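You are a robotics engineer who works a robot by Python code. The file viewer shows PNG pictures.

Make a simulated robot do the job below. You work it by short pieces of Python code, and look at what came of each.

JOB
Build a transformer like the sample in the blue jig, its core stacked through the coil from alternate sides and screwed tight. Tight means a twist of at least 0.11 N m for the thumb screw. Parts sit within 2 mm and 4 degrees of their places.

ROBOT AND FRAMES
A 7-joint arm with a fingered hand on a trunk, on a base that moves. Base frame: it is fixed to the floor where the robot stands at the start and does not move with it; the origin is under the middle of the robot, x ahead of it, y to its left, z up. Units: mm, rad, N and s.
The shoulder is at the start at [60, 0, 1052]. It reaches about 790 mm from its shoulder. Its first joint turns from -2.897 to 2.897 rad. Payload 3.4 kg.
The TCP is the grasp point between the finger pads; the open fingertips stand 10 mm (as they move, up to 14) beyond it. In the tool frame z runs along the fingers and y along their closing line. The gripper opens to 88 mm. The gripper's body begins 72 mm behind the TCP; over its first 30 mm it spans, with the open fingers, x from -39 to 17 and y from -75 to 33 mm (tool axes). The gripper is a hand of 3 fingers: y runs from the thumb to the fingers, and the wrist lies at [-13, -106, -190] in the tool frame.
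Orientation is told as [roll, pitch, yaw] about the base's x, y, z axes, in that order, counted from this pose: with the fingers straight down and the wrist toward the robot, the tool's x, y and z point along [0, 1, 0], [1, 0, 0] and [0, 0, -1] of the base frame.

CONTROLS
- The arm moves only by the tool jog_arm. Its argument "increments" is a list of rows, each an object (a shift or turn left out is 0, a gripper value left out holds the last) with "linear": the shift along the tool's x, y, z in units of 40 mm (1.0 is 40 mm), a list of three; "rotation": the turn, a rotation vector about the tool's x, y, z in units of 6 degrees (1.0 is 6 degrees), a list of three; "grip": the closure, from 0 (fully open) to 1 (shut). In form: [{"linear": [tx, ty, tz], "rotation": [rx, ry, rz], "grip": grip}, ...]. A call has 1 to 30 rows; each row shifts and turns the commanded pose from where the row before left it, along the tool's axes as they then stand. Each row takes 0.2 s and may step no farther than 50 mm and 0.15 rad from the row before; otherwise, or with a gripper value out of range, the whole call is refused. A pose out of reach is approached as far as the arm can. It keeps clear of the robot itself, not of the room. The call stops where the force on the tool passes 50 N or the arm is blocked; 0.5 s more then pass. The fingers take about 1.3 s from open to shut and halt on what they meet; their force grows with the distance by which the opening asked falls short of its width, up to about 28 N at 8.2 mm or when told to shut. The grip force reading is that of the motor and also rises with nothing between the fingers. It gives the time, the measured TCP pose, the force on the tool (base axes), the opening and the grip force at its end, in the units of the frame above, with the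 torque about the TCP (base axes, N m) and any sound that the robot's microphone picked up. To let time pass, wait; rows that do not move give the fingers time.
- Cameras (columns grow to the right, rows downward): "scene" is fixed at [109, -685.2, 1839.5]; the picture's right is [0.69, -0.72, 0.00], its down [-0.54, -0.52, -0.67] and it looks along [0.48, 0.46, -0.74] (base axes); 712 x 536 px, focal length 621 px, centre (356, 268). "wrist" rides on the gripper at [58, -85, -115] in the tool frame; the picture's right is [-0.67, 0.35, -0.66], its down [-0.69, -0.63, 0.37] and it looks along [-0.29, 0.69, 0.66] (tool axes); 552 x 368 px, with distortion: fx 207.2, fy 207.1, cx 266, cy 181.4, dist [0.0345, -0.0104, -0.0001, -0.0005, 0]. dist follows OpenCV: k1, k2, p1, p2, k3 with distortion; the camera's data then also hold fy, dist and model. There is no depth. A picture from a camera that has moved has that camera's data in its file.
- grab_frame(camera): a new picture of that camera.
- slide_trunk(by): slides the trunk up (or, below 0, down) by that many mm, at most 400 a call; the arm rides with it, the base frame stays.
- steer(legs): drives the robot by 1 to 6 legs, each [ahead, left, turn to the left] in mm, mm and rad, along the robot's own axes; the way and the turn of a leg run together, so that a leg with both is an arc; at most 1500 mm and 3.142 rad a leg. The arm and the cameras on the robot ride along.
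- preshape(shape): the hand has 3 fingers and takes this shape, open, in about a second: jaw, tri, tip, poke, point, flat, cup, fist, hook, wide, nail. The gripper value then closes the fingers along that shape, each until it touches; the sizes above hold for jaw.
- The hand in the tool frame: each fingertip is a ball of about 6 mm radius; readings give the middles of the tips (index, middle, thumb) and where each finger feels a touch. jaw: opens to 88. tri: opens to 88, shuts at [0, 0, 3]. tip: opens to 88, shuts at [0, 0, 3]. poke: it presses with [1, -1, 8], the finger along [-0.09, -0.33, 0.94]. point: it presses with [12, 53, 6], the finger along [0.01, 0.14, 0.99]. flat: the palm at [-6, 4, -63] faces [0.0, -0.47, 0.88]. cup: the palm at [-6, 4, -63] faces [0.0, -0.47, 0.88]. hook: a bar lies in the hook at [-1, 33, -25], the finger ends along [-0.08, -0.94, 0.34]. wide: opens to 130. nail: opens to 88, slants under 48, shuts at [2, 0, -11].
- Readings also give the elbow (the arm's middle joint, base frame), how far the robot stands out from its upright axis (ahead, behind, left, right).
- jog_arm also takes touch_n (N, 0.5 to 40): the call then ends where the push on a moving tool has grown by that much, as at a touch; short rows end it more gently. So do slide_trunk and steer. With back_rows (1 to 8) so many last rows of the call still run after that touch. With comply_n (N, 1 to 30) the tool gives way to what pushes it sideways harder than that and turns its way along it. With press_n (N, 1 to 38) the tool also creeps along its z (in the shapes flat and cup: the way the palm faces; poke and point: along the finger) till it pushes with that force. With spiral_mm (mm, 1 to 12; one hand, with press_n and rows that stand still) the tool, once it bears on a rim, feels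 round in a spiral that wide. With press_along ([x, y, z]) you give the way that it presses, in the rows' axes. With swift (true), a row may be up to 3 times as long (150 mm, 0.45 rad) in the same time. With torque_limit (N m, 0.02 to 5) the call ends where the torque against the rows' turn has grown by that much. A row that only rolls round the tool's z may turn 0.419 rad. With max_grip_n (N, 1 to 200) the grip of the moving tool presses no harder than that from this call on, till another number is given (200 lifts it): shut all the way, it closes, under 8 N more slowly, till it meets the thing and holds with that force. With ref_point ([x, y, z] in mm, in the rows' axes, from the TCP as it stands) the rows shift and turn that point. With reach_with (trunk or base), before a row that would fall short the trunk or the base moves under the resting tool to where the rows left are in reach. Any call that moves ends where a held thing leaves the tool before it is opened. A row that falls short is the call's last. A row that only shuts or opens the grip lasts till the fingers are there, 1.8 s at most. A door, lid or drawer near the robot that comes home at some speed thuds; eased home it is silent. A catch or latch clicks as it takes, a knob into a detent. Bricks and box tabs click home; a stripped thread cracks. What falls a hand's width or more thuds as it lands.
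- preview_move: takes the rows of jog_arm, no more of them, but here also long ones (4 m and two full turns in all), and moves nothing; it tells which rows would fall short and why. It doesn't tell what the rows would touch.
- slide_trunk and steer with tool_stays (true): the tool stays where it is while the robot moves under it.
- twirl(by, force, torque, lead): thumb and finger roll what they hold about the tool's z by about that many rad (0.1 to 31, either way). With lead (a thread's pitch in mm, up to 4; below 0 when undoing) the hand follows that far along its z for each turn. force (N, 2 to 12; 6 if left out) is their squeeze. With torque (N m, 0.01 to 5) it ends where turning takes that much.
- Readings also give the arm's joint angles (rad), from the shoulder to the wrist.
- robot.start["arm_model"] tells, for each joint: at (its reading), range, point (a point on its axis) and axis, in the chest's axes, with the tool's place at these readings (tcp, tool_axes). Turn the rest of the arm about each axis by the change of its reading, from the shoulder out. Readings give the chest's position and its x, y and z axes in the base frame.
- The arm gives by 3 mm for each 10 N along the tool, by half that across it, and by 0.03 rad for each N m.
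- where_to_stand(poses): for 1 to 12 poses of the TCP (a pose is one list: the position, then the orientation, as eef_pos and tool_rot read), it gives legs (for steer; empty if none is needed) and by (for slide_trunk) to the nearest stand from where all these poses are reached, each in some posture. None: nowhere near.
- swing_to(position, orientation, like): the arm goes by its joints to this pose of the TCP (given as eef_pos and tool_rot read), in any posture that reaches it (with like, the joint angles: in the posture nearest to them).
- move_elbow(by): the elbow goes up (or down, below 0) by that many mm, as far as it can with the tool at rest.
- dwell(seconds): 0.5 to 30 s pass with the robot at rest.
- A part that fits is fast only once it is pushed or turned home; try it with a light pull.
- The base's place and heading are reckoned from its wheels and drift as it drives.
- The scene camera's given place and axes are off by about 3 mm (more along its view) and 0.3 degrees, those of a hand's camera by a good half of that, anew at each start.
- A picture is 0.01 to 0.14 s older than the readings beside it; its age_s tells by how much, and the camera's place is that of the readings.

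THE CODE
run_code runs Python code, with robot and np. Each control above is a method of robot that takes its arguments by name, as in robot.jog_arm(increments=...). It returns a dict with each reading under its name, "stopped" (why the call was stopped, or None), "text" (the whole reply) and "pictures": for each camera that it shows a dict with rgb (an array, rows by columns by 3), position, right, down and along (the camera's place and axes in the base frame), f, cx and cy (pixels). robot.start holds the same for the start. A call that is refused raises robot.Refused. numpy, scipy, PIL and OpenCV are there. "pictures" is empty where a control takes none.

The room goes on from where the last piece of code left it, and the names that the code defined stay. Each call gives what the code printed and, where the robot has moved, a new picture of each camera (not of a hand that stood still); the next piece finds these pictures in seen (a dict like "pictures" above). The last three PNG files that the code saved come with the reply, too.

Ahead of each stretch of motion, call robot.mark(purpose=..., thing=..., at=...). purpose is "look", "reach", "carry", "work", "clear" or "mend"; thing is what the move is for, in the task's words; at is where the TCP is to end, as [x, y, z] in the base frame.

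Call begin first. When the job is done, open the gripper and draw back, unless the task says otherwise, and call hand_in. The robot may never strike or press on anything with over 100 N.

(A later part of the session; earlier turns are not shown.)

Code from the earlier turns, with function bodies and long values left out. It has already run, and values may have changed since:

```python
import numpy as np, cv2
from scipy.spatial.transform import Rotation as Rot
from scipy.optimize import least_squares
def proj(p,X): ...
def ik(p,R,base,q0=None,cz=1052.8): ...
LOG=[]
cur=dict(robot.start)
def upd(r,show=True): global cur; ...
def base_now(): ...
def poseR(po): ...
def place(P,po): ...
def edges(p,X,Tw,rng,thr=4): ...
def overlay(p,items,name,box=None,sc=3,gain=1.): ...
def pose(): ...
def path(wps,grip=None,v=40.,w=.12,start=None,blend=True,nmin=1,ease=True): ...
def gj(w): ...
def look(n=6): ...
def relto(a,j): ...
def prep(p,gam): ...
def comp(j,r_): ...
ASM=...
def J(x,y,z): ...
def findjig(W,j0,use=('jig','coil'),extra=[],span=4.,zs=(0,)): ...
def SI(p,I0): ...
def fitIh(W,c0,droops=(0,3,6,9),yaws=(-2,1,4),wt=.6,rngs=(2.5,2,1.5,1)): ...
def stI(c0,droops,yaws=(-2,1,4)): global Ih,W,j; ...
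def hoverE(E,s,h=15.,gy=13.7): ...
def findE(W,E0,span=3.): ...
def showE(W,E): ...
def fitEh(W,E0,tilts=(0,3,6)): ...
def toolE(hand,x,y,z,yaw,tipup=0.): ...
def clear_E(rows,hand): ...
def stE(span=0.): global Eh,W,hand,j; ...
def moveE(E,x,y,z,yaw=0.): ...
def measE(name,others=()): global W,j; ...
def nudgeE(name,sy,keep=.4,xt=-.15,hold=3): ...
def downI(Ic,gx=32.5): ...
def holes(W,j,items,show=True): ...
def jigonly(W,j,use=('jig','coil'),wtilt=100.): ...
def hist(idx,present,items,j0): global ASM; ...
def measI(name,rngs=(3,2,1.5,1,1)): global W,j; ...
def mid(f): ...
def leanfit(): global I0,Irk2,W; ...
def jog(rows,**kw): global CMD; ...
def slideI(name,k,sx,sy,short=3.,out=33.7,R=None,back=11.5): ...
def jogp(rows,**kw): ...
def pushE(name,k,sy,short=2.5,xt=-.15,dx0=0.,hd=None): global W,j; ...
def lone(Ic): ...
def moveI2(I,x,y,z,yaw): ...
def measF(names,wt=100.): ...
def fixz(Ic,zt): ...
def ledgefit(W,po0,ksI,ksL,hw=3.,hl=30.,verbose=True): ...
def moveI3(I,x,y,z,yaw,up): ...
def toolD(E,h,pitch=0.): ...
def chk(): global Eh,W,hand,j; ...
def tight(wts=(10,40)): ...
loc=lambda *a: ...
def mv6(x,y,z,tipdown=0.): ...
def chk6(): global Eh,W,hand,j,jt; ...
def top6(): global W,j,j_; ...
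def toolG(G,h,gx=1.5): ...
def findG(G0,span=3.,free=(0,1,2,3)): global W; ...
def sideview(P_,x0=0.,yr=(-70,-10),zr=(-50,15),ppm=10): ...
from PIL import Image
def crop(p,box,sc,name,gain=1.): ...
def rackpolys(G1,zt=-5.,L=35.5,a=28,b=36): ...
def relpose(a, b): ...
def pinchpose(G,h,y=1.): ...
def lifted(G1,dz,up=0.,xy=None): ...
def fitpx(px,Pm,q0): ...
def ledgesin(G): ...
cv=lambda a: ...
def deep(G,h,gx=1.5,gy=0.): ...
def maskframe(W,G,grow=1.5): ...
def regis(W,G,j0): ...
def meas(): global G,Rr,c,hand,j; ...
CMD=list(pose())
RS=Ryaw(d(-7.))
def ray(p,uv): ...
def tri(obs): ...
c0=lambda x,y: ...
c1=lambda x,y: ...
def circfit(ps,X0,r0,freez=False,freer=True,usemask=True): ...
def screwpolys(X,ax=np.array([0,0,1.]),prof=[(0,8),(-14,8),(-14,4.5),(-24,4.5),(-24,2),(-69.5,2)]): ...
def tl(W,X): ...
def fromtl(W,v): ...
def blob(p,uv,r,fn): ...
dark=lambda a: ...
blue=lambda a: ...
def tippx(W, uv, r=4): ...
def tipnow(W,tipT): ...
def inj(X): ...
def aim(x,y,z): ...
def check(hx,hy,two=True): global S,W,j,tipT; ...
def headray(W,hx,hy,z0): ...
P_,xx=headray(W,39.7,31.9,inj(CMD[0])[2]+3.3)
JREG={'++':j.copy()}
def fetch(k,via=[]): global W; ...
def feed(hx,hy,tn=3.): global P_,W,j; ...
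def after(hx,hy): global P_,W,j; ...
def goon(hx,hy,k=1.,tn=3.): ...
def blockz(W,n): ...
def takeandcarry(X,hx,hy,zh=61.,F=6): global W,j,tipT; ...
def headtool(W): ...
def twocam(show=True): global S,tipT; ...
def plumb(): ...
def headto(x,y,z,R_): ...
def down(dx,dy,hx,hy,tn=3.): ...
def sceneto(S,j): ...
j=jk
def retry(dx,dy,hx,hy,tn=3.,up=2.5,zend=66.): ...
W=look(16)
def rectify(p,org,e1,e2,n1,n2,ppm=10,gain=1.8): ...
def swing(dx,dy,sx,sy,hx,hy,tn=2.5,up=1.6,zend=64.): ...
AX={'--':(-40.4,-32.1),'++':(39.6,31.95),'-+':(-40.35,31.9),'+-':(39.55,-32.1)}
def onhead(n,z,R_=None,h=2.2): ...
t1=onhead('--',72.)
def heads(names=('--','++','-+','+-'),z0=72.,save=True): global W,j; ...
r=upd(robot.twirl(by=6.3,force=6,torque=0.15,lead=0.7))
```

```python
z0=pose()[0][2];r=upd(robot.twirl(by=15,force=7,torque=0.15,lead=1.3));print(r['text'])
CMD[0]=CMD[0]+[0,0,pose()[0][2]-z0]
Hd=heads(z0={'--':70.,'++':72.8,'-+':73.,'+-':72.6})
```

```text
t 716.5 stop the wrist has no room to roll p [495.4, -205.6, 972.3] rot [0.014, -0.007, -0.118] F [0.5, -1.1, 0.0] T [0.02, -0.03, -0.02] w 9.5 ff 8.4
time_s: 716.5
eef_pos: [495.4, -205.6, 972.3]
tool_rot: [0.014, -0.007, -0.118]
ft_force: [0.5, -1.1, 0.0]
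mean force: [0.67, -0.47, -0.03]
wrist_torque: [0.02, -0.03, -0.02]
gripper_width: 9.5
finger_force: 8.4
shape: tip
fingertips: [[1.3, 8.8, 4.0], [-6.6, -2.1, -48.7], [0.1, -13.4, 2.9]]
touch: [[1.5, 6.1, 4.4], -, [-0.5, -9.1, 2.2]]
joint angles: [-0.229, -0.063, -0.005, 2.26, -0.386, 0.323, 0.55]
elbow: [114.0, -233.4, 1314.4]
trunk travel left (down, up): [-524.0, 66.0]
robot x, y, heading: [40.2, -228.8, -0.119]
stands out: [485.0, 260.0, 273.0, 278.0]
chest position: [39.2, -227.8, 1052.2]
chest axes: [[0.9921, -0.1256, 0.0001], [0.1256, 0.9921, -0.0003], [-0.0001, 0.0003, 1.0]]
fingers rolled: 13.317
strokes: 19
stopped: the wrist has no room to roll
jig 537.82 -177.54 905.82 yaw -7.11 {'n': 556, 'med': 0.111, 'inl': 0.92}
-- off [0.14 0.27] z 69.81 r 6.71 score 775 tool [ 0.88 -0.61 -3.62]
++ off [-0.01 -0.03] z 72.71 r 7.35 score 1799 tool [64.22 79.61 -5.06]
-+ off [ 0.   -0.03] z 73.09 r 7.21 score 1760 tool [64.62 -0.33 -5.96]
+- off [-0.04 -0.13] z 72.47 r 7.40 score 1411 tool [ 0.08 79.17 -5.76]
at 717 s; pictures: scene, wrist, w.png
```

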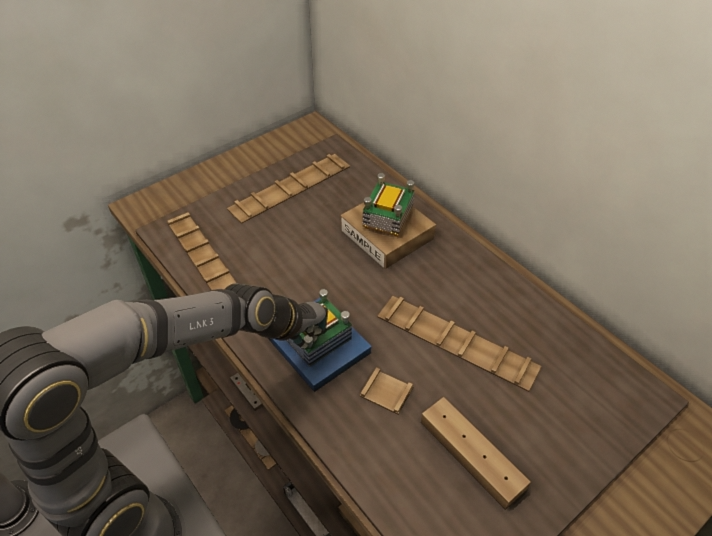

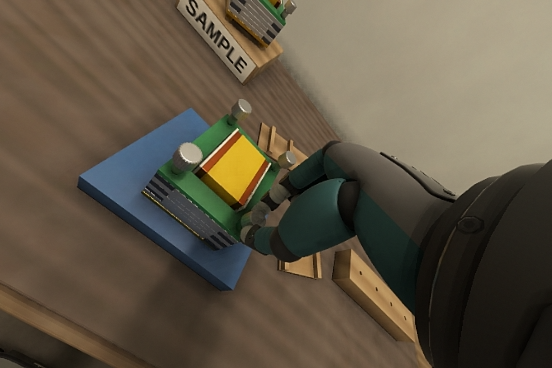

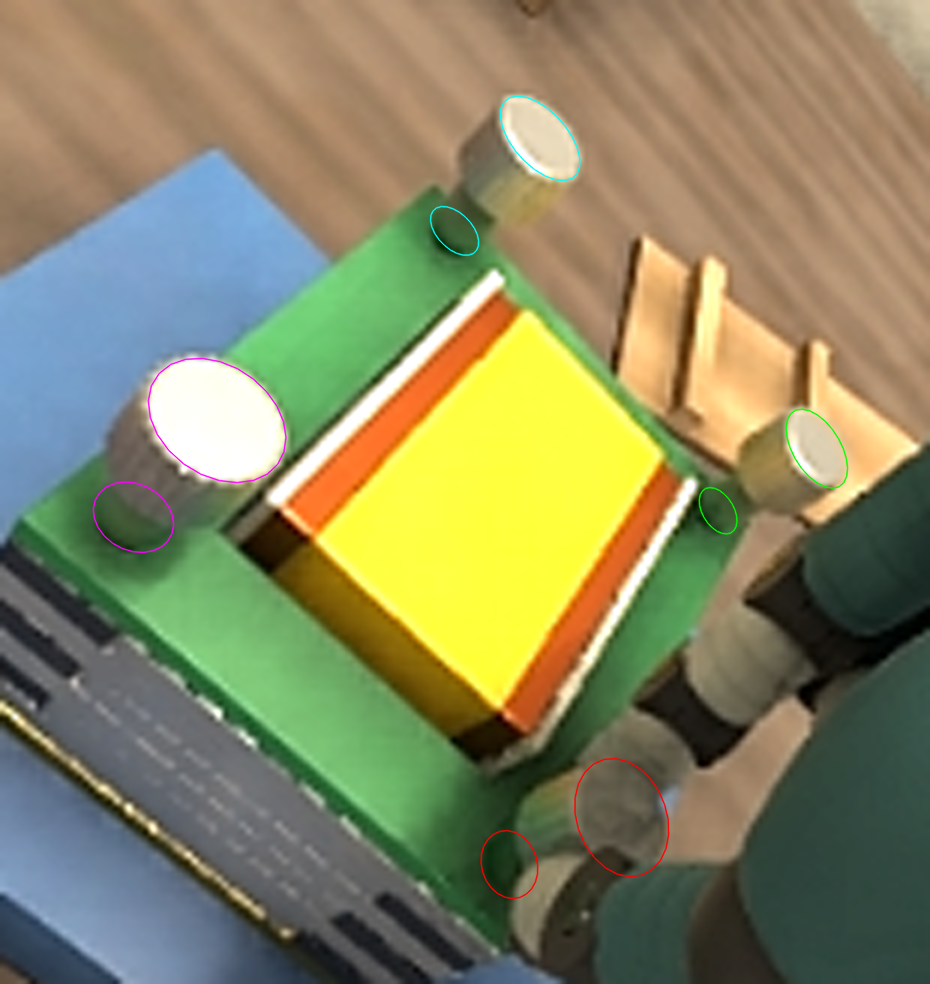

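```python
for r in LOG[-60:]:
    k=[a for a in r if 'allow' in a]
    if k: print(r['time_s'],np.round(r['eef_pos'],0),r['joint angles'],r[k[0]])
b=base_now();q0=np.array(cur['joint angles'])
for dz in(0,-80,-160,-240):
    print('trunk',dz)
    for n in AX:
        q,e=ik(J(*AX[n],68),RS,b,q0,cz=1052.2+dz);print('  ',n,q.round(2),round(e,1))
```

```text
515.0 [ 557. -329.  915.] [0.19, 0.894, -0.958, 1.471, 0.749, 0.503, 0.023] [1.222, -1.745]
516.4 [ 555. -330.  896.] [0.213, 0.915, -0.916, 1.484, 0.77, 0.456, 0.003] [1.222, -1.745]
517.7 [ 554. -330.  894.] [0.215, 0.916, -0.913, 1.487, 0.77, 0.45, 0.0] [1.222, -1.745]
519.0 [ 554. -330.  902.] [0.208, 0.906, -0.927, 1.484, 0.759, 0.468, 0.007] [1.222, -1.745]
521.4 [ 540. -172.  973.] [-0.686, 0.808, -1.559, 2.023, 0.593, 0.611, 0.572] [2.443, -0.698]
522.6 [ 542. -172.  964.] [-0.675, 0.801, -1.532, 2.039, 0.611, 0.576, 0.569] [2.443, -0.698]
524.8 [ 541. -172.  952.] [-0.648, 0.855, -1.499, 2.012, 0.593, 0.599, 0.585] [2.443, -0.698]
526.4 [ 541. -173.  950.] [-0.649, 0.84, -1.492, 2.028, 0.604, 0.579, 0.581] [2.443, -0.698]
532.0 [ 541. -172.  950.] [-0.649, 0.84, -1.492, 2.028, 0.604, 0.581, 0.581] [2.443, -0.698]
540.0 [ 655.  -84. 1011.] [-0.164, 0.279, -0.827, 1.803, 0.857, 0.75, -1.119] [2.618, -1.745]
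545.4 [ 574. -447.  977.] [-0.171, 0.492, -0.714, 1.644, 0.948, 0.684, -1.025] [2.269, -1.396]
548.7 [ 569. -446.  955.] [-0.141, 0.503, -0.67, 1.693, 1.005, 0.632, -1.1] [2.269, -1.396]
550.8 [ 570. -447.  999.] [-0.185, 0.449, -0.735, 1.63, 0.88, 0.721, -0.969] [2.269, -1.396]
553.2 [ 582. -158. 1038.] [-1.225, 0.311, -1.04, 1.74, 0.166, 0.609, 0.183] [1.745, -2.094]
554.9 [ 582. -152. 1020.] [-1.211, 0.335, -1.014, 1.773, 0.187, 0.559, 0.185] [1.745, -2.269]
557.1 [ 582. -155. 1007.] [-1.19, 0.351, -0.99, 1.799, 0.206, 0.517, 0.175] [1.92, -2.269]
559.6 [ 582. -154.  977.] [-1.136, 0.389, -0.927, 1.845, 0.253, 0.435, 0.147] [1.92, -2.269]
560.7 [ 581. -152.  977.] [-1.136, 0.391, -0.925, 1.843, 0.251, 0.435, 0.15] [1.92, -2.269]
562.4 [ 582. -153.  977.] [-1.136, 0.389, -0.927, 1.845, 0.251, 0.435, 0.148] [1.92, -2.269]
565.3 [ 565. -490.  978.] [0.003, 0.529, -0.637, 1.567, 0.965, 0.744, -1.1] [2.269, -1.222]
568.2 [ 565. -492.  955.] [0.038, 0.564, -0.595, 1.587, 1.021, 0.7, -1.166] [2.269, -1.222]
572.0 [ 501. -142. 1032.] [-0.721, -0.087, -0.279, 2.07, -0.492, 0.609, 0.759] [2.269, -0.175]
573.4 [ 504. -143. 1021.] [-0.716, -0.061, -0.281, 2.077, -0.497, 0.578, 0.77] [2.269, -0.175]
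575.6 [ 505. -142. 1002.] [-0.707, -0.035, -0.276, 2.112, -0.532, 0.52, 0.817] [2.443, -0.175]
577.1 [ 502. -143. 1002.] [-0.703, -0.044, -0.274, 2.122, -0.538, 0.518, 0.819] [2.618, -0.175]
579.5 [ 502. -146.  996.] [-0.696, -0.038, -0.272, 2.138, -0.55, 0.497, 0.833] [2.618, 0.0]
581.8 [ 504. -147.  990.] [-0.691, -0.023, -0.269, 2.145, -0.56, 0.476, 0.846] [2.793, 0.0]
584.0 [ 502. -144.  978.] [-0.689, 0.002, -0.264, 2.161, -0.595, 0.445, 0.894] [2.793, 0.0]
585.6 [ 503. -144.  978.] [-0.688, 0.003, -0.265, 2.161, -0.593, 0.443, 0.89] [2.793, 0.0]
588.7 [ 561. -538.  975.] [0.197, 0.618, -0.543, 1.41, 0.951, 0.82, -1.126] [2.094, -0.873]
591.7 [ 559. -538.  954.] [0.215, 0.635, -0.513, 1.449, 0.986, 0.773, -1.18] [2.094, -0.873]
595.0 [ 575. -216. 1029.] [-0.82, 0.176, -0.7, 1.824, 0.042, 0.543, 0.131] [2.094, -2.094]
596.5 [ 574. -217. 1021.] [-0.815, 0.182, -0.696, 1.843, 0.049, 0.518, 0.127] [2.094, -2.269]
598.2 [ 574. -218. 1020.] [-0.817, 0.154, -0.696, 1.89, 0.049, 0.452, 0.127] [2.094, 0.0]
599.6 [ 573. -216. 1015.] [-0.812, 0.157, -0.691, 1.897, 0.052, 0.442, 0.124] [2.094, 0.0]
601.2 [ 573. -214. 1018.] [-0.82, 0.154, -0.695, 1.894, 0.04, 0.449, 0.14] [2.094, 0.0]
602.1 [ 575. -216. 1018.] [-0.812, 0.159, -0.691, 1.888, 0.051, 0.449, 0.129] [2.094, 0.0]
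604.3 [ 572. -216. 1000.] [-0.796, 0.18, -0.674, 1.927, 0.075, 0.394, 0.112] [2.269, 0.0]
606.3 [ 573. -217. 1001.] [-0.791, 0.18, -0.67, 1.929, 0.079, 0.391, 0.108] [2.269, 0.0]
608.6 [ 573. -204. 1001.] [-1.066, 0.248, -0.841, 1.89, -0.314, 0.464, 0.468] [2.094, -0.175]
611.0 [ 570. -202. 1000.] [-1.08, 0.243, -0.848, 1.901, -0.326, 0.463, 0.483] [2.094, -0.175]
613.8 [ 572. -216. 1004.] [-0.791, 0.197, -0.667, 1.881, 0.052, 0.461, 0.129] [2.094, -2.269]
616.9 [ 574. -213.  974.] [-0.756, 0.248, -0.63, 1.922, 0.105, 0.377, 0.098] [2.269, 0.0]
618.3 [ 574. -213.  974.] [-0.754, 0.25, -0.628, 1.922, 0.106, 0.375, 0.096] [2.269, 0.0]
621.5 [ 555. -583.  978.] [0.353, 0.709, -0.48, 1.241, 0.934, 0.899, -1.136] [1.92, -0.698]
624.5 [ 555. -582.  955.] [0.363, 0.73, -0.452, 1.279, 0.963, 0.845, -1.183] [1.92, -0.698]
628.4 [ 494. -208. 1029.] [-0.307, -0.161, -0.08, 2.154, -0.283, 0.525, 0.417] [2.618, 0.0]
630.0 [ 494. -206. 1020.] [-0.284, -0.178, -0.051, 2.224, -0.354, 0.422, 0.503] [2.793, 0.0]
630.9 [ 494. -206. 1017.] [-0.283, -0.18, -0.049, 2.232, -0.358, 0.415, 0.508] [2.793, 0.0]
632.1 [ 494. -205. 1016.] [-0.281, -0.175, -0.045, 2.234, -0.361, 0.408, 0.513] [2.793, 0.0]
634.9 [ 493. -206. 1000.] [-0.26, -0.148, -0.03, 2.265, -0.401, 0.354, 0.557] [3.142, 0.0]
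637.3 [ 492. -206.  989.] [-0.243, -0.129, -0.01, 2.288, -0.443, 0.316, 0.604] [0.0, 0.0]
639.2 [ 492. -205.  988.] [-0.246, -0.133, -0.023, 2.297, -0.415, 0.298, 0.581] [0.0, 0.0]
641.0 [ 493. -206.  987.] [-0.244, -0.129, -0.021, 2.293, -0.415, 0.297, 0.581] [0.0, 0.0]
644.4 [ 492. -206.  970.] [-0.164, -0.105, 0.056, 2.344, -0.59, 0.204, 0.764] [0.0, 0.0]
646.7 [ 495. -206.  975.] [-0.232, -0.07, -0.009, 2.255, -0.37, 0.335, 0.532] [0.0, 0.0]
trunk 0
   -- [-0.23 -0.07  0.    2.25 -0.41  0.35  0.57] 0.0
   ++ [-0.36  0.26 -0.01  1.85 -0.47  0.46  0.71] 0.0
   -+ [-0.34  0.    0.1   2.17 -0.63  0.44  0.93] 0.0
   +- [-0.16  0.2   0.02  1.93 -0.3   0.39  0.42] 0.0
trunk -80
   -- [-0.28 -0.19 -0.04  2.09 -0.25  0.62  0.39] 0.0
   ++ [-0.3   0.17  0.05  1.7  -0.34  0.68  0.55] 0.0
   -+ [-0.31 -0.11  0.12  2.01 -0.39  0.67  0.67] 0.0
   +- [-0.17  0.11  0.01  1.78 -0.19  0.63  0.3 ] 0.0
trunk -160
   -- [-0.29 -0.22 -0.05  1.86 -0.2   0.87  0.32] 0.0
   ++ [-0.29  0.15  0.07  1.47 -0.27  0.93  0.45] 0.0
   -+ [-0.32 -0.14  0.1   1.79 -0.3   0.91  0.54] 0.0
   +- [-0.18  0.08  0.    1.55 -0.14  0.88  0.24] 0.0
trunk -240
   -- [-0.28 -0.17 -0.04  1.56 -0.16  1.13  0.26] 0.0
   ++ [-0.29  0.22  0.08  1.11 -0.25  1.2   0.37] 0.0
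   -+ [-0.33 -0.09  0.1   1.48 -0.26  1.17  0.46] 0.0
   +- [-0.16  0.15  0.03  1.21 -0.12  1.15  0.2 ] 0.0
at 717 s; pictures: none, as the robot has not moved
```

```python
robot.mark(purpose='reach',thing='thumb screw',at=[float(a) for a in CMD[0]+[0,0,16]])
jogp([{'grip':gj(27)}]+path([(CMD[0]+[0,0,16],RS)],v=10,start=tuple(CMD)))
r=upd(robot.slide_trunk(by=-140,tool_stays=True));print(r['text'])
CMD=list(pose())
j0=j.copy();W=look(10);prep(W,1.);j=findjig(W,j,use=('jig','green','coil'),span=3.)
Hd=heads(z0={'--':70.,'++':72.8,'-+':73.,'+-':72.6})
```

```text
t 718.7 stop None p [493.7, -205.0, 985.9] rot [0.014, -0.007, -0.118] F [-0.4, -0.2, 0.3] T [-0.02, 0.03, 0.01] w 25.7 ff 0.1
   meas-cmd [-0.77  0.05 -2.1 ] [ 0.75 -0.49  0.24] rows 5 q [-0.237, -0.094, -0.016, 2.238, -0.333, 0.374, 0.492]
t 721.3 stop None p [494.5, -205.8, 987.1] rot [0.014, -0.007, -0.118] F [0.9, -0.1, 0.3] T [-0.01, -0.01, 0.01] w 25.8 ff 0.1
time_s: 721.3
eef_pos: [494.5, -205.8, 987.1]
tool_rot: [0.014, -0.007, -0.118]
ft_force: [0.9, -0.1, 0.3]
wrist_torque: [-0.01, -0.01, 0.01]
gripper_width: 25.8
finger_force: 0.1
shape: tip
fingertips: [[-0.3, 20.5, 4.7], [-8.2, -3.8, -40.4], [-0.4, -19.9, 3.1]]
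joint angles: [-0.286, -0.22, -0.054, 1.895, -0.182, 0.833, 0.305]
elbow: [77.5, -243.5, 1173.9]
trunk travel left (down, up): [-384.0, 206.0]
robot x, y, heading: [40.2, -228.8, -0.119]
stands out: [488.0, 260.0, 273.0, 278.0]
chest position: [38.6, -229.1, 911.9]
chest axes: [[0.9921, -0.1256, 0.0003], [0.1256, 0.9921, -0.0003], [-0.0002, 0.0003, 1.0]]
jig 538.65 -178.28 904.16 yaw -7.13 {'n': 586, 'med': 0.109, 'inl': 0.92}
jig 538.66 -178.28 904.16 yaw -7.13 {'n': 585, 'med': 0.109, 'inl': 0.93}
-- off [0.15 0.48] z 69.30 r 7.09 score 1233 tool [ 0.98  0.07 13.66]
++ off [ 0.   -0.14] z 72.71 r 7.26 score 1920 tool [63.96 80.31 11.65]
-+ off [-0.01  0.09] z 73.01 r 7.25 score 1720 tool [64.63  0.35 10.83]
+- off [0.04 0.3 ] z 72.69 r 7.49 score 1374 tool [ 0.36 79.92 10.79]
at 721 s; pictures: scene, wrist, w.png
```

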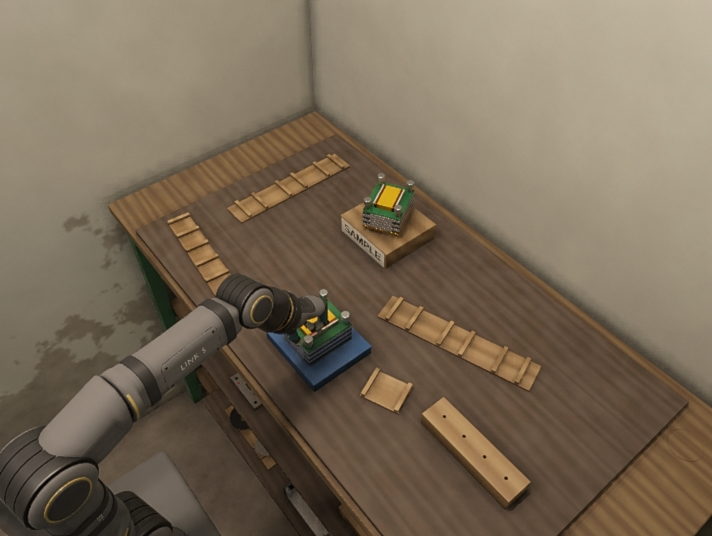

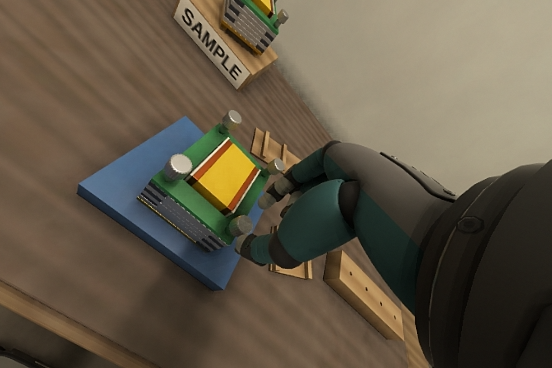

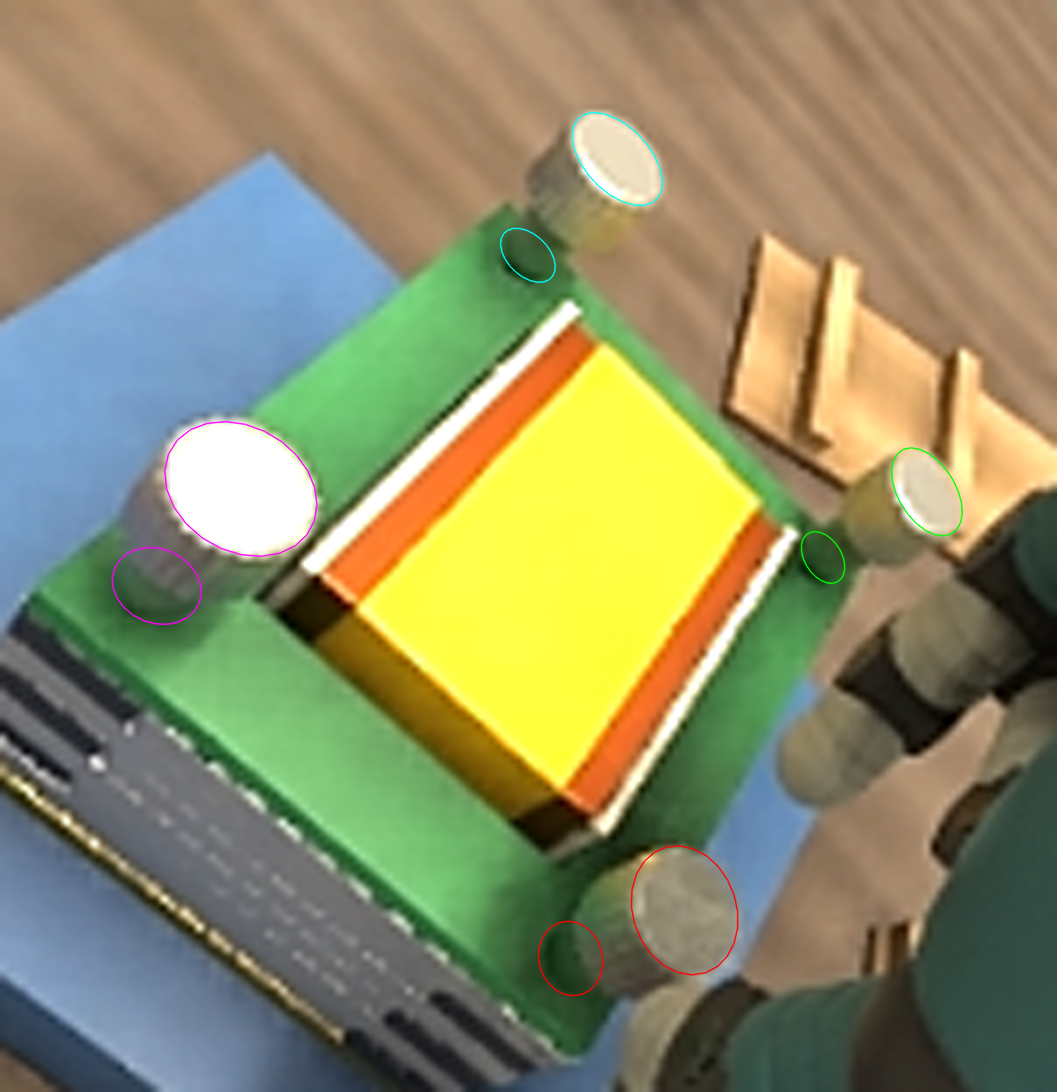

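```python
AX['--']=(-40.3,-31.85)
t1=onhead('--',69.4,h=2.8)
robot.mark(purpose='work',thing='thumb screw',at=[float(a) for a in t1[0]])
jogp(path([t1],v=8,start=tuple(CMD))+[{}]*2);print([l for l in cur['text'].split('\n') if 'allow' in l])
Hd=heads(('--',),z0=69.5,save=False)
assert np.abs(tl(W,Hd['--'])-[.3,0,-2.8]).max()<2
z0=pose()[0][2];r=upd(robot.twirl(by=3,force=8,torque=0.15,lead=1.0));print(r['text'])
```

```text
t 722.6 stop None p [494.1, -205.4, 971.1] rot [0.003, 0.004, -0.119] F [0.0, 0.0, -0.6] T [-0.02, 0.0, -0.01] w 25.8 ff 0.1
   meas-cmd [-0.58 -0.21  0.34] [0.2  0.21 0.18] rows 6 q [-0.283, -0.209, -0.044, 1.936, -0.202, 0.794, 0.326]
["joints allow a turn about the tool's z of: [1.92, -2.269]"]
jig 538.55 -178.36 905.04 yaw -7.19 {'n': 551, 'med': 0.104, 'inl': 0.91}
-- off [0.13 0.27] z 69.50 r 7.14 score 1046 tool [ 0.54 -0.01 -3.79]
t 750.0 stop None p [492.2, -204.4, 969.1] rot [0.0, -0.004, -0.188] F [-0.2, 0.5, -0.3] T [-0.01, -0.01, -0.04] w 18.6 ff 0.1
time_s: 750.0
eef_pos: [492.2, -204.4, 969.1]
tool_rot: [0.0, -0.004, -0.188]
ft_force: [-0.2, 0.5, -0.3]
mean force: [-0.33, 0.09, -0.18]
wrist_torque: [-0.01, -0.01, -0.04]
gripper_width: 18.6
finger_force: 0.1
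shape: tip
fingertips: [[2.0, 15.9, 4.1], [-7.5, -2.9, -40.3], [-1.4, -15.1, 1.9]]
joint angles: [-0.246, -0.218, 0.01, 1.948, -0.264, 0.805, 0.445]
elbow: [74.8, -240.4, 1173.8]
trunk travel left (down, up): [-385.0, 205.0]
robot x, y, heading: [40.2, -228.8, -0.119]
stands out: [484.0, 260.0, 273.0, 278.0]
chest position: [38.6, -229.1, 912.0]
chest axes: [[0.9921, -0.1256, 0.0003], [0.1256, 0.9921, -0.0003], [-0.0002, 0.0003, 1.0]]
fingers rolled: 3.002
strokes: 5
at 750 s; pictures: scene, wrist
```

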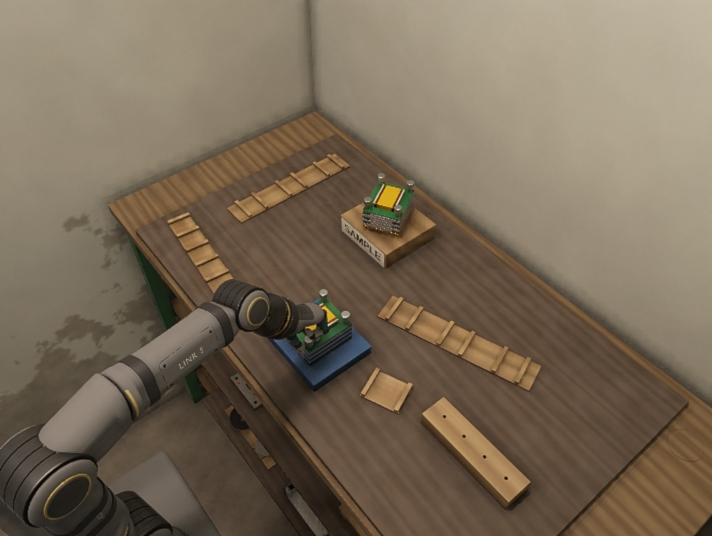

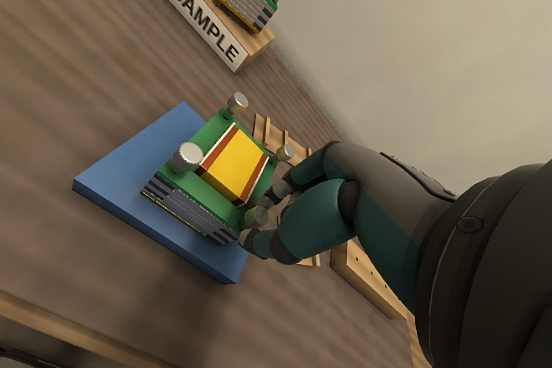

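```python
Wp=W
CMD=list(pose());W=look(10);prep(W,1.);j=findjig(W,j,use=('jig','green','coil'),span=2.)
Hd=heads(z0={'--':69.,'++':72.8,'-+':73.,'+-':72.6})
def ringview(p,jj,n,ppm=20):
    global j
    jk=j;j=jj
    o=inj(p['position']);v=np.array(AX[n])-o[:2];v/=np.linalg.norm(v);e=np.array([-v[1],v[0],0])
    im=rectify(p,np.r_[AX[n],80]-12*e,e,(0,0,-1),24,44,ppm,2.);j=jk;return im
Image.fromarray(np.hstack([ringview(Wp,JREG.get('x',j) if False else findjig(Wp,j,use=('jig','green','coil'),span=2.),'--'),ringview(W,j,'--')])).save('a.png')
print([k for k in cur.keys()])
```

```text
jig 538.54 -176.79 904.61 yaw -7.10 {'n': 553, 'med': 0.177, 'inl': 0.84}
jig 538.54 -176.79 904.62 yaw -7.10 {'n': 555, 'med': 0.182, 'inl': 0.84}
-- off [-0.07 -0.11] z 70.01 r 7.17 score 995 tool [ 1.31  2.14 -5.52]
++ off [-0.01 -0.18] z 72.58 r 7.48 score 1920 tool [70.03 77.86 -7.74]
-+ off [-0.01 -0.74] z 72.83 r 7.25 score 1800 tool [64.31 -1.88 -8.33]
+- off [0.01 0.05] z 72.66 r 7.33 score 1362 tool [ 6.34 81.92 -7.83]
jig 538.55 -178.36 905.04 yaw -7.19 {'n': 551, 'med': 0.104, 'inl': 0.91}
['stopped', 'text', 'time_s', 'eef_pos', 'tool_rot', 'ft_force', 'mean force', 'wrist_torque', 'gripper_width', 'finger_force', 'shape', 'fingertips', 'joint angles', 'elbow', 'trunk travel left (down, up)', 'robot x, y, heading', 'stands out', 'chest position', 'chest axes', 'fingers rolled', 'strokes', 'pictures']
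at 750 s; pictures: w.png, a.png
```

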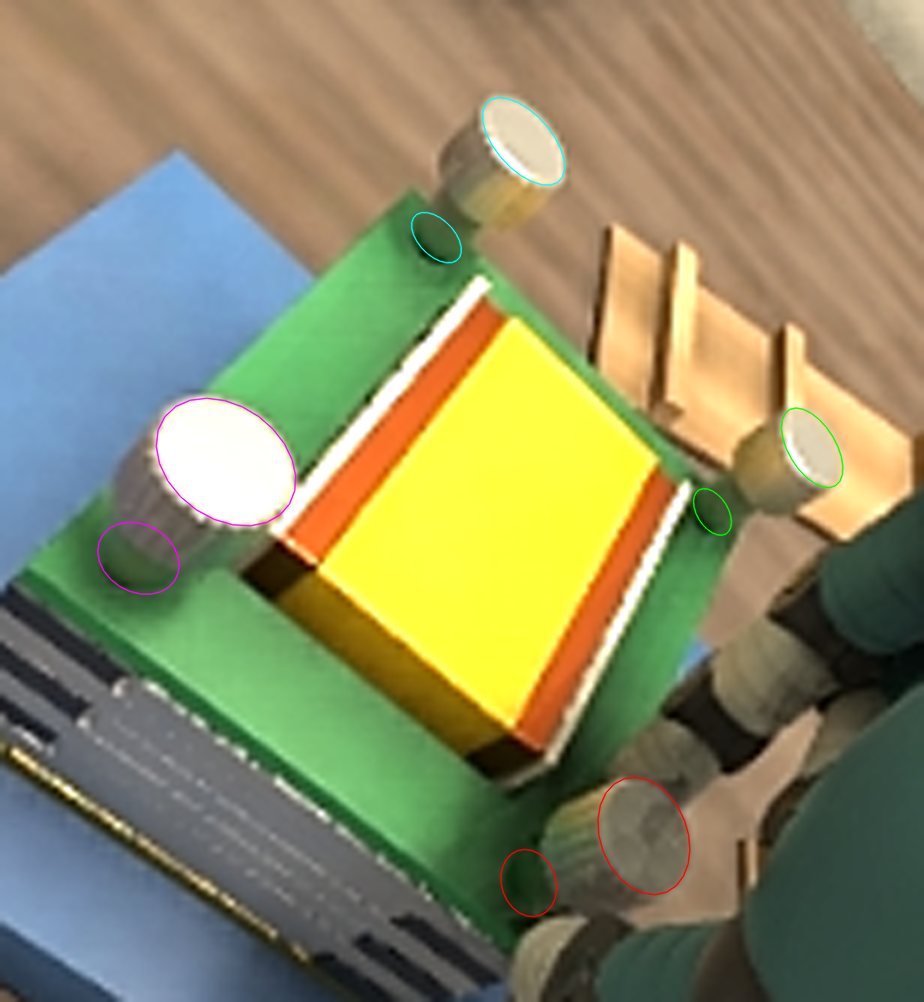

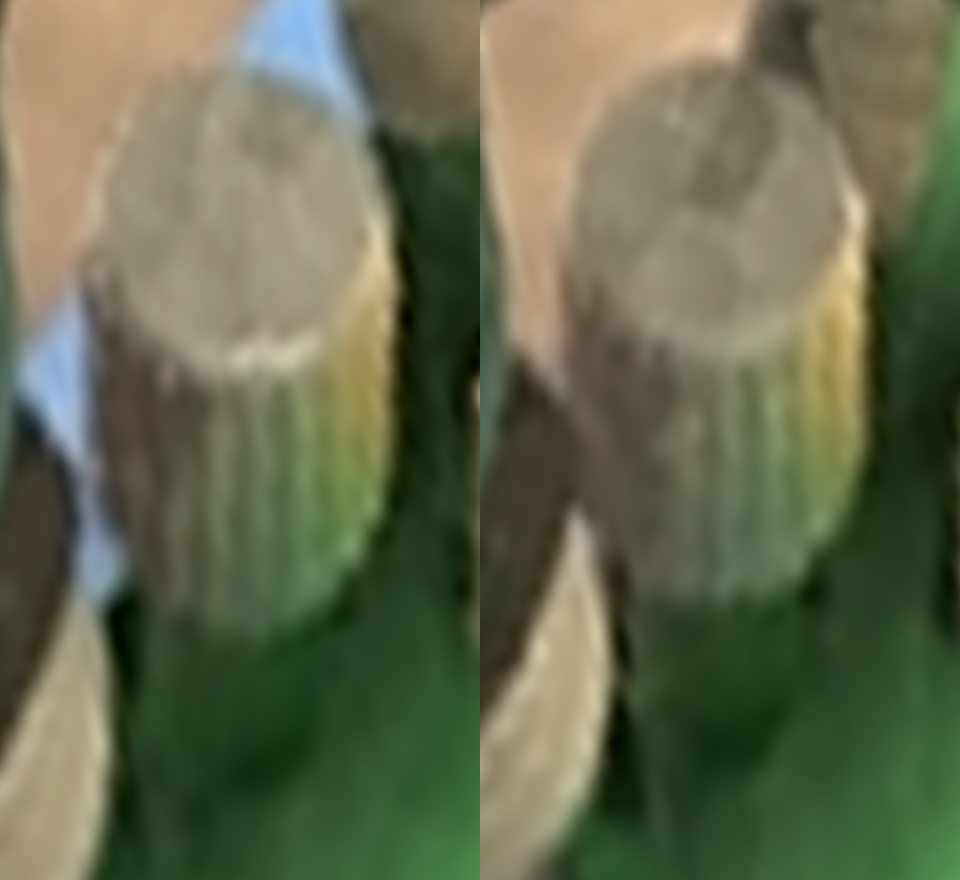

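```python
t1=(Hd['--']*[1,1,0]+[0,0,j[2]+69.7]-RS@[.3,0,-2.3],RS)
robot.mark(purpose='work',thing='thumb screw',at=[float(a) for a in t1[0]])
jogp(path([t1],v=3,w=.05,start=tuple(CMD))+[{}]*2,max_grip_n=200)
Hd=heads(('--',),z0=69.5,save=False)
assert np.abs(tl(W,Hd['--'])-[.3,0,-2.3]).max()<2
r=upd(robot.twirl(by=1.5,force=10,torque=0.15,lead=0.5));print(r['text'])
```

```text
t 751.1 stop None p [492.7, -204.3, 972.2] rot [-0.003, -0.003, -0.126] F [-0.2, 0.1, -1.0] T [0.02, 0.01, 0.0] w 18.6 ff 0.0
   meas-cmd [-1.79 -0.49  0.18] [-0.19 -0.15 -0.22] rows 5 q [-0.264, -0.215, -0.021, 1.936, -0.211, 0.798, 0.339]
jig 539.09 -177.29 904.39 yaw -7.21 {'n': 555, 'med': 0.196, 'inl': 0.82}
-- off [-0.1  -0.16] z 70.15 r 7.24 score 920 tool [-0.11  0.53 -2.53]
t 767.9 stop None p [494.5, -206.0, 972.9] rot [0.004, 0.001, -0.751] F [-0.7, 0.0, 1.2] T [0.02, 0.03, 0.04] w 16.7 ff 0.1
time_s: 767.9
eef_pos: [494.5, -206.0, 972.9]
tool_rot: [0.004, 0.001, -0.751]
ft_force: [-0.7, 0.0, 1.2]
mean force: [-0.61, -0.38, 0.14]
wrist_torque: [0.02, 0.03, 0.04]
gripper_width: 16.7
finger_force: 0.1
shape: tip
fingertips: [[0.2, 14.8, 4.1], [-7.0, -2.2, -41.0], [-0.4, -14.9, 1.6]]
joint angles: [-0.19, -0.087, 0.211, 1.806, -0.583, 1.124, 1.208]
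elbow: [109.7, -228.9, 1171.2]
trunk travel left (down, up): [-385.0, 205.0]
robot x, y, heading: [40.2, -228.8, -0.119]
stands out: [486.0, 260.0, 273.0, 278.0]
chest position: [38.6, -229.1, 912.0]
chest axes: [[0.9921, -0.1256, 0.0003], [0.1256, 0.9921, -0.0003], [-0.0002, 0.0004, 1.0]]
fingers rolled: 1.501
strokes: 3
at 768 s; pictures: scene, wrist
```

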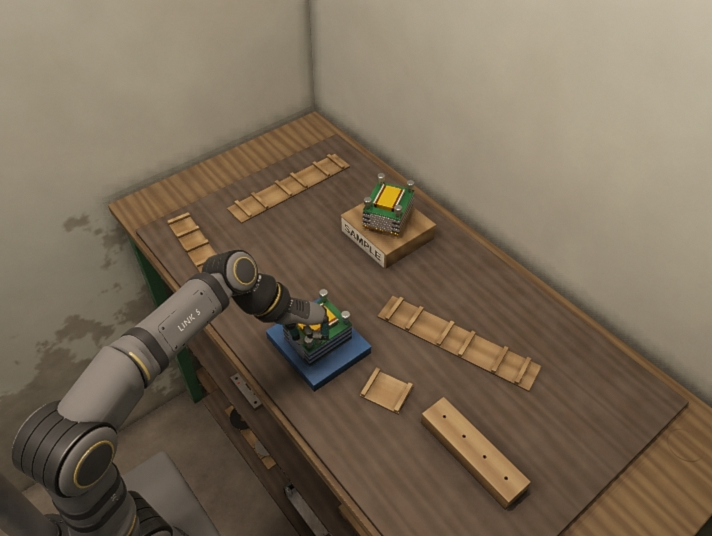

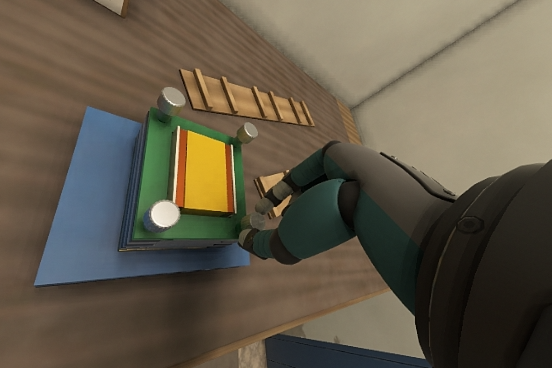

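```python
CMD=list(pose());W=look(10);prep(W,1.);j=findjig(W,j,use=('jig',),span=2.)
Gq=findG(comp(j,ASM['green'][1]),span=1.,free=(0,1,2,3));print('green',relto(Gq,j))
Hd=heads(z0={'--':69.5,'++':72.8,'-+':73.,'+-':72.6})
```

```text
jig 536.58 -178.31 905.16 yaw -7.09 {'n': 160, 'med': 0.134, 'inl': 0.96}
G 537.50 -179.40 949.73 yaw -6.74 {'n': 275, 'med': 0.271, 'inl': 0.77} centre in tool [48.65 13.37 23.4 ] x axis [0.591 0.807 0.002] y axis [ 0.807 -0.591  0.005] [[0.2, 14.8, 4.1], [-7.0, -2.2, -41.0], [-0.4, -14.9, 1.6]] None
green dx 1.05 dy -0.97 dz 44.56 dyaw 0.35 tilt 0.00 0.00
jig 536.71 -178.32 905.13 yaw -7.04 {'n': 577, 'med': 0.296, 'inl': 0.73}
-- off [0.48 0.05] z 69.70 r 7.13 score 965 tool [-0.08 -1.57 -1.93]
++ off [-0.05 -0.28] z 72.70 r 7.28 score 1793 tool [97.9  25.46 -4.46]
-+ off [-0.11 -0.24] z 74.06 r 6.99 score 1600 tool [ 50.96 -39.33  -5.96]
+- off [0.15 0.3 ] z 72.68 r 7.39 score 1880 tool [46.59 62.82 -4.77]
at 768 s; pictures: w.png
```

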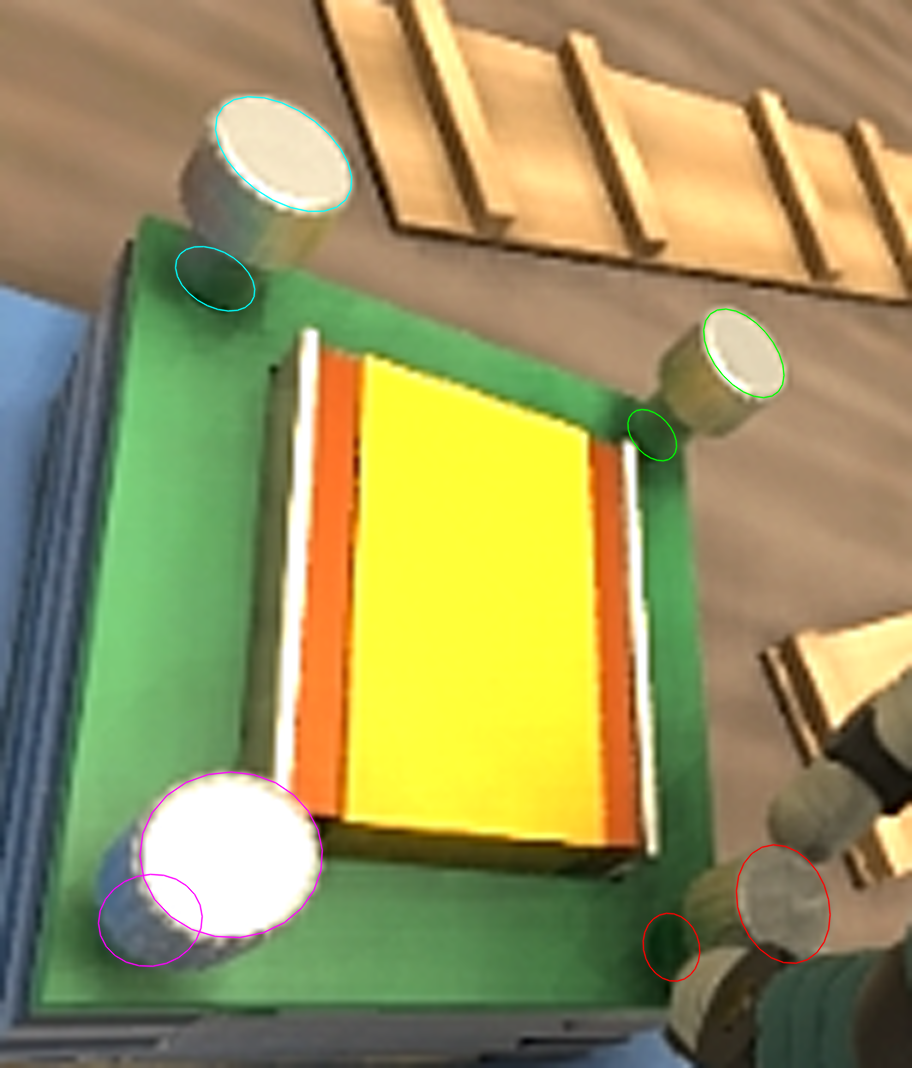

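```python
hT=tl(W,Hd['--']);dv=hT-[.3,-.2,-2.5]
robot.mark(purpose='work',thing='thumb screw',at=[float(a) for a in CMD[0]+CMD[1]@dv])
jog([{'linear':[float(a) for a in dv/40]},{},{'grip':1.0},{},{},{}],max_grip_n=200)
print(cur['fingertips'],cur.get('touch'),cur['finger_force'],cur['wrist_torque'])
def roll(a,n,tq=.15,hold=0):
    r=jog([{'rotation':[0,0,a/n/np.radians(6)]}]*n+[{}]*hold,torque_limit=tq)
    print('   Tz',cur['wrist_torque'],'ff',cur['finger_force'],cur['fingertips'],cur.get('touch'),[l for l in cur['text'].split('\n') if 'sound' in l.lower() or 'heard' in l.lower()]);return r
roll(.2,4,hold=2)
```

```text
t 769.9 stop None p [494.2, -205.6, 972.5] rot [0.004, -0.001, -0.751] F [1.5, -1.9, 0.1] T [0.01, 0.0, -0.01] w 5.8 ff 28.4
   meas-cmd [ 0.96 -0.26  0.17] [-0.08 -0.08 -0.  ] rows 6 q [-0.192, -0.089, 0.213, 1.81, -0.586, 1.124, 1.213]
[[0.5, 7.2, 2.1], [-7.0, -1.5, -47.3], [0.2, -11.5, 2.7]] [[1.5, 5.6, 3.0], None, [0.1, -9.4, 1.6]] 28.4 [0.01, 0.0, -0.01]
t 771.2 stop None p [495.7, -205.4, 972.4] rot [0.002, -0.006, -0.948] F [4.1, 0.7, -0.3] T [-0.05, -0.07, 0.07] w 5.7 ff 28.0
   meas-cmd [ 2.46 -0.06  0.07] [-0.42 -0.18  0.17] rows 6 q [-0.202, -0.019, 0.246, 1.738, -0.644, 1.269, 1.422]
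   Tz [-0.05, -0.07, 0.07] ff 28.0 [[0.5, 7.2, 2.1], [-7.7, -2.0, -48.3], [-2.5, -12.2, 2.0]] [[0.3, 5.6, 3.5], None, [-2.1, -9.1, 2.2]] []
at 771 s; pictures: scene, wrist
```

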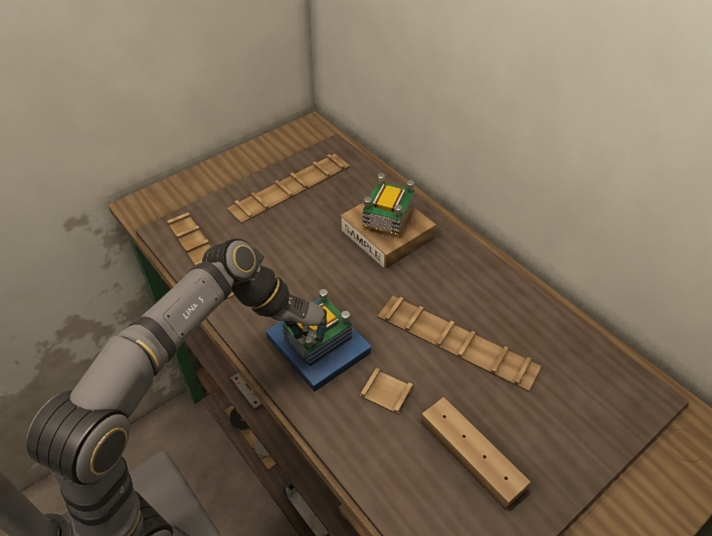

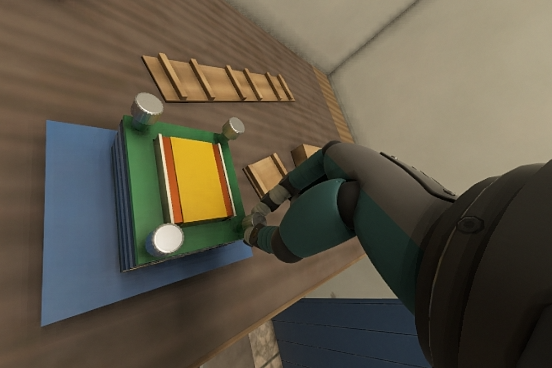

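```python
roll(.15,3,tq=.09,hold=2)
for _ in range(1):
    r=robot.dwell(seconds=.5);upd(r);print(r['text'])
```

```text
t 772.3 stop None p [495.7, -205.4, 972.3] rot [0.008, -0.006, -1.097] F [5.5, -1.5, 0.8] T [-0.05, -0.06, 0.06] w 5.7 ff 28.0
   meas-cmd [ 2.46 -0.06 -0.03] [-0.3  -0.45  0.23] rows 5 q [-0.216, 0.038, 0.258, 1.677, -0.668, 1.377, 1.564]
   Tz [-0.05, -0.06, 0.06] ff 28.0 [[0.5, 7.2, 2.1], [-6.7, -1.0, -49.6], [-4.3, -11.2, 2.1]] [[1.5, 6.2, 2.8], None, [-2.2, -7.5, 1.9]] []
t 772.8 stop None p [495.6, -205.4, 972.3] rot [0.007, -0.004, -1.098] F [4.5, -0.7, -0.5] T [-0.04, -0.03, 0.07] w 6.0 ff 27.7
time_s: 772.8
eef_pos: [495.6, -205.4, 972.3]
tool_rot: [0.007, -0.004, -1.098]
ft_force: [4.5, -0.7, -0.5]
mean force: [5.23, -1.18, 0.05]
wrist_torque: [-0.04, -0.03, 0.07]
gripper_width: 6.0
finger_force: 27.7
shape: tip
fingertips: [[0.5, 7.2, 2.1], [-6.7, -1.0, -49.6], [-2.8, -12.5, 1.7]]
touch: [[0.7, 6.2, 2.6], -, [-1.5, -9.5, 2.1]]
joint angles: [-0.216, 0.038, 0.258, 1.676, -0.668, 1.379, 1.564]
elbow: [141.7, -223.5, 1171.5]
trunk travel left (down, up): [-385.0, 205.0]
robot x, y, heading: [40.2, -228.8, -0.119]
stands out: [483.0, 260.0, 273.0, 278.0]
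chest position: [39.1, -229.1, 912.0]
chest axes: [[0.9921, -0.1256, -0.0003], [0.1256, 0.9921, -0.0003], [0.0003, 0.0003, 1.0]]
at 773 s; pictures: scene, wrist
```

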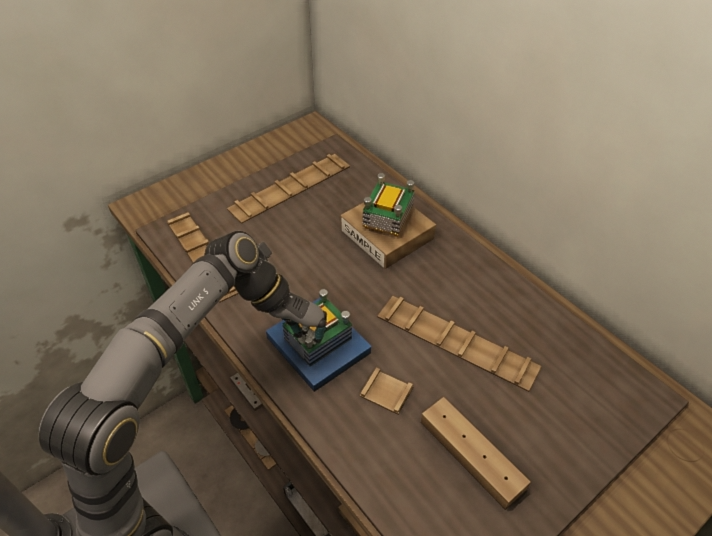

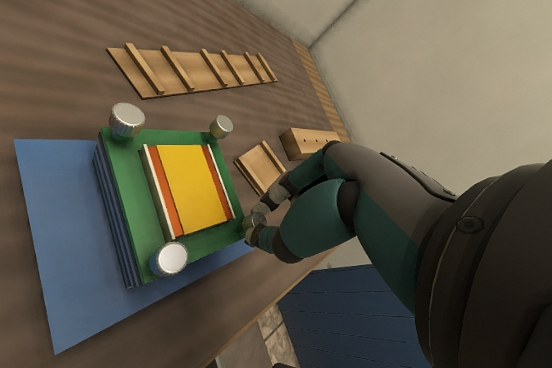

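```python
roll(.25,5,tq=.09,hold=2);print(cur['mean force'],[l for l in cur['text'].split('\n') if 'allow' in l])
W=look(8);prep(W,1.);crop(W,(205,175,305,265),10,'w.png',1.8)
```

```text
t 774.4 stop None p [495.4, -205.7, 972.4] rot [0.003, 0.001, -1.347] F [3.7, -2.6, -0.3] T [-0.03, -0.01, 0.14] w 5.5 ff 28.1
   meas-cmd [ 2.16 -0.36  0.07] [-0.11 -0.04  0.23] rows 7 q [-0.243, 0.147, 0.258, 1.55, -0.674, 1.564, 1.77]
   Tz [-0.03, -0.01, 0.14] ff 28.1 [[0.5, 7.2, 2.1], [-6.7, -1.0, -49.6], [-1.3, -11.8, 1.5]] [[-0.4, 5.8, 2.8], None, [-0.1, -8.2, 2.0]] []
[4.11, -1.9, 0.03] ["joints allow a turn about the tool's z of: [0.698, -3.491]"]
at 774 s; pictures: scene, wrist, w.png
```

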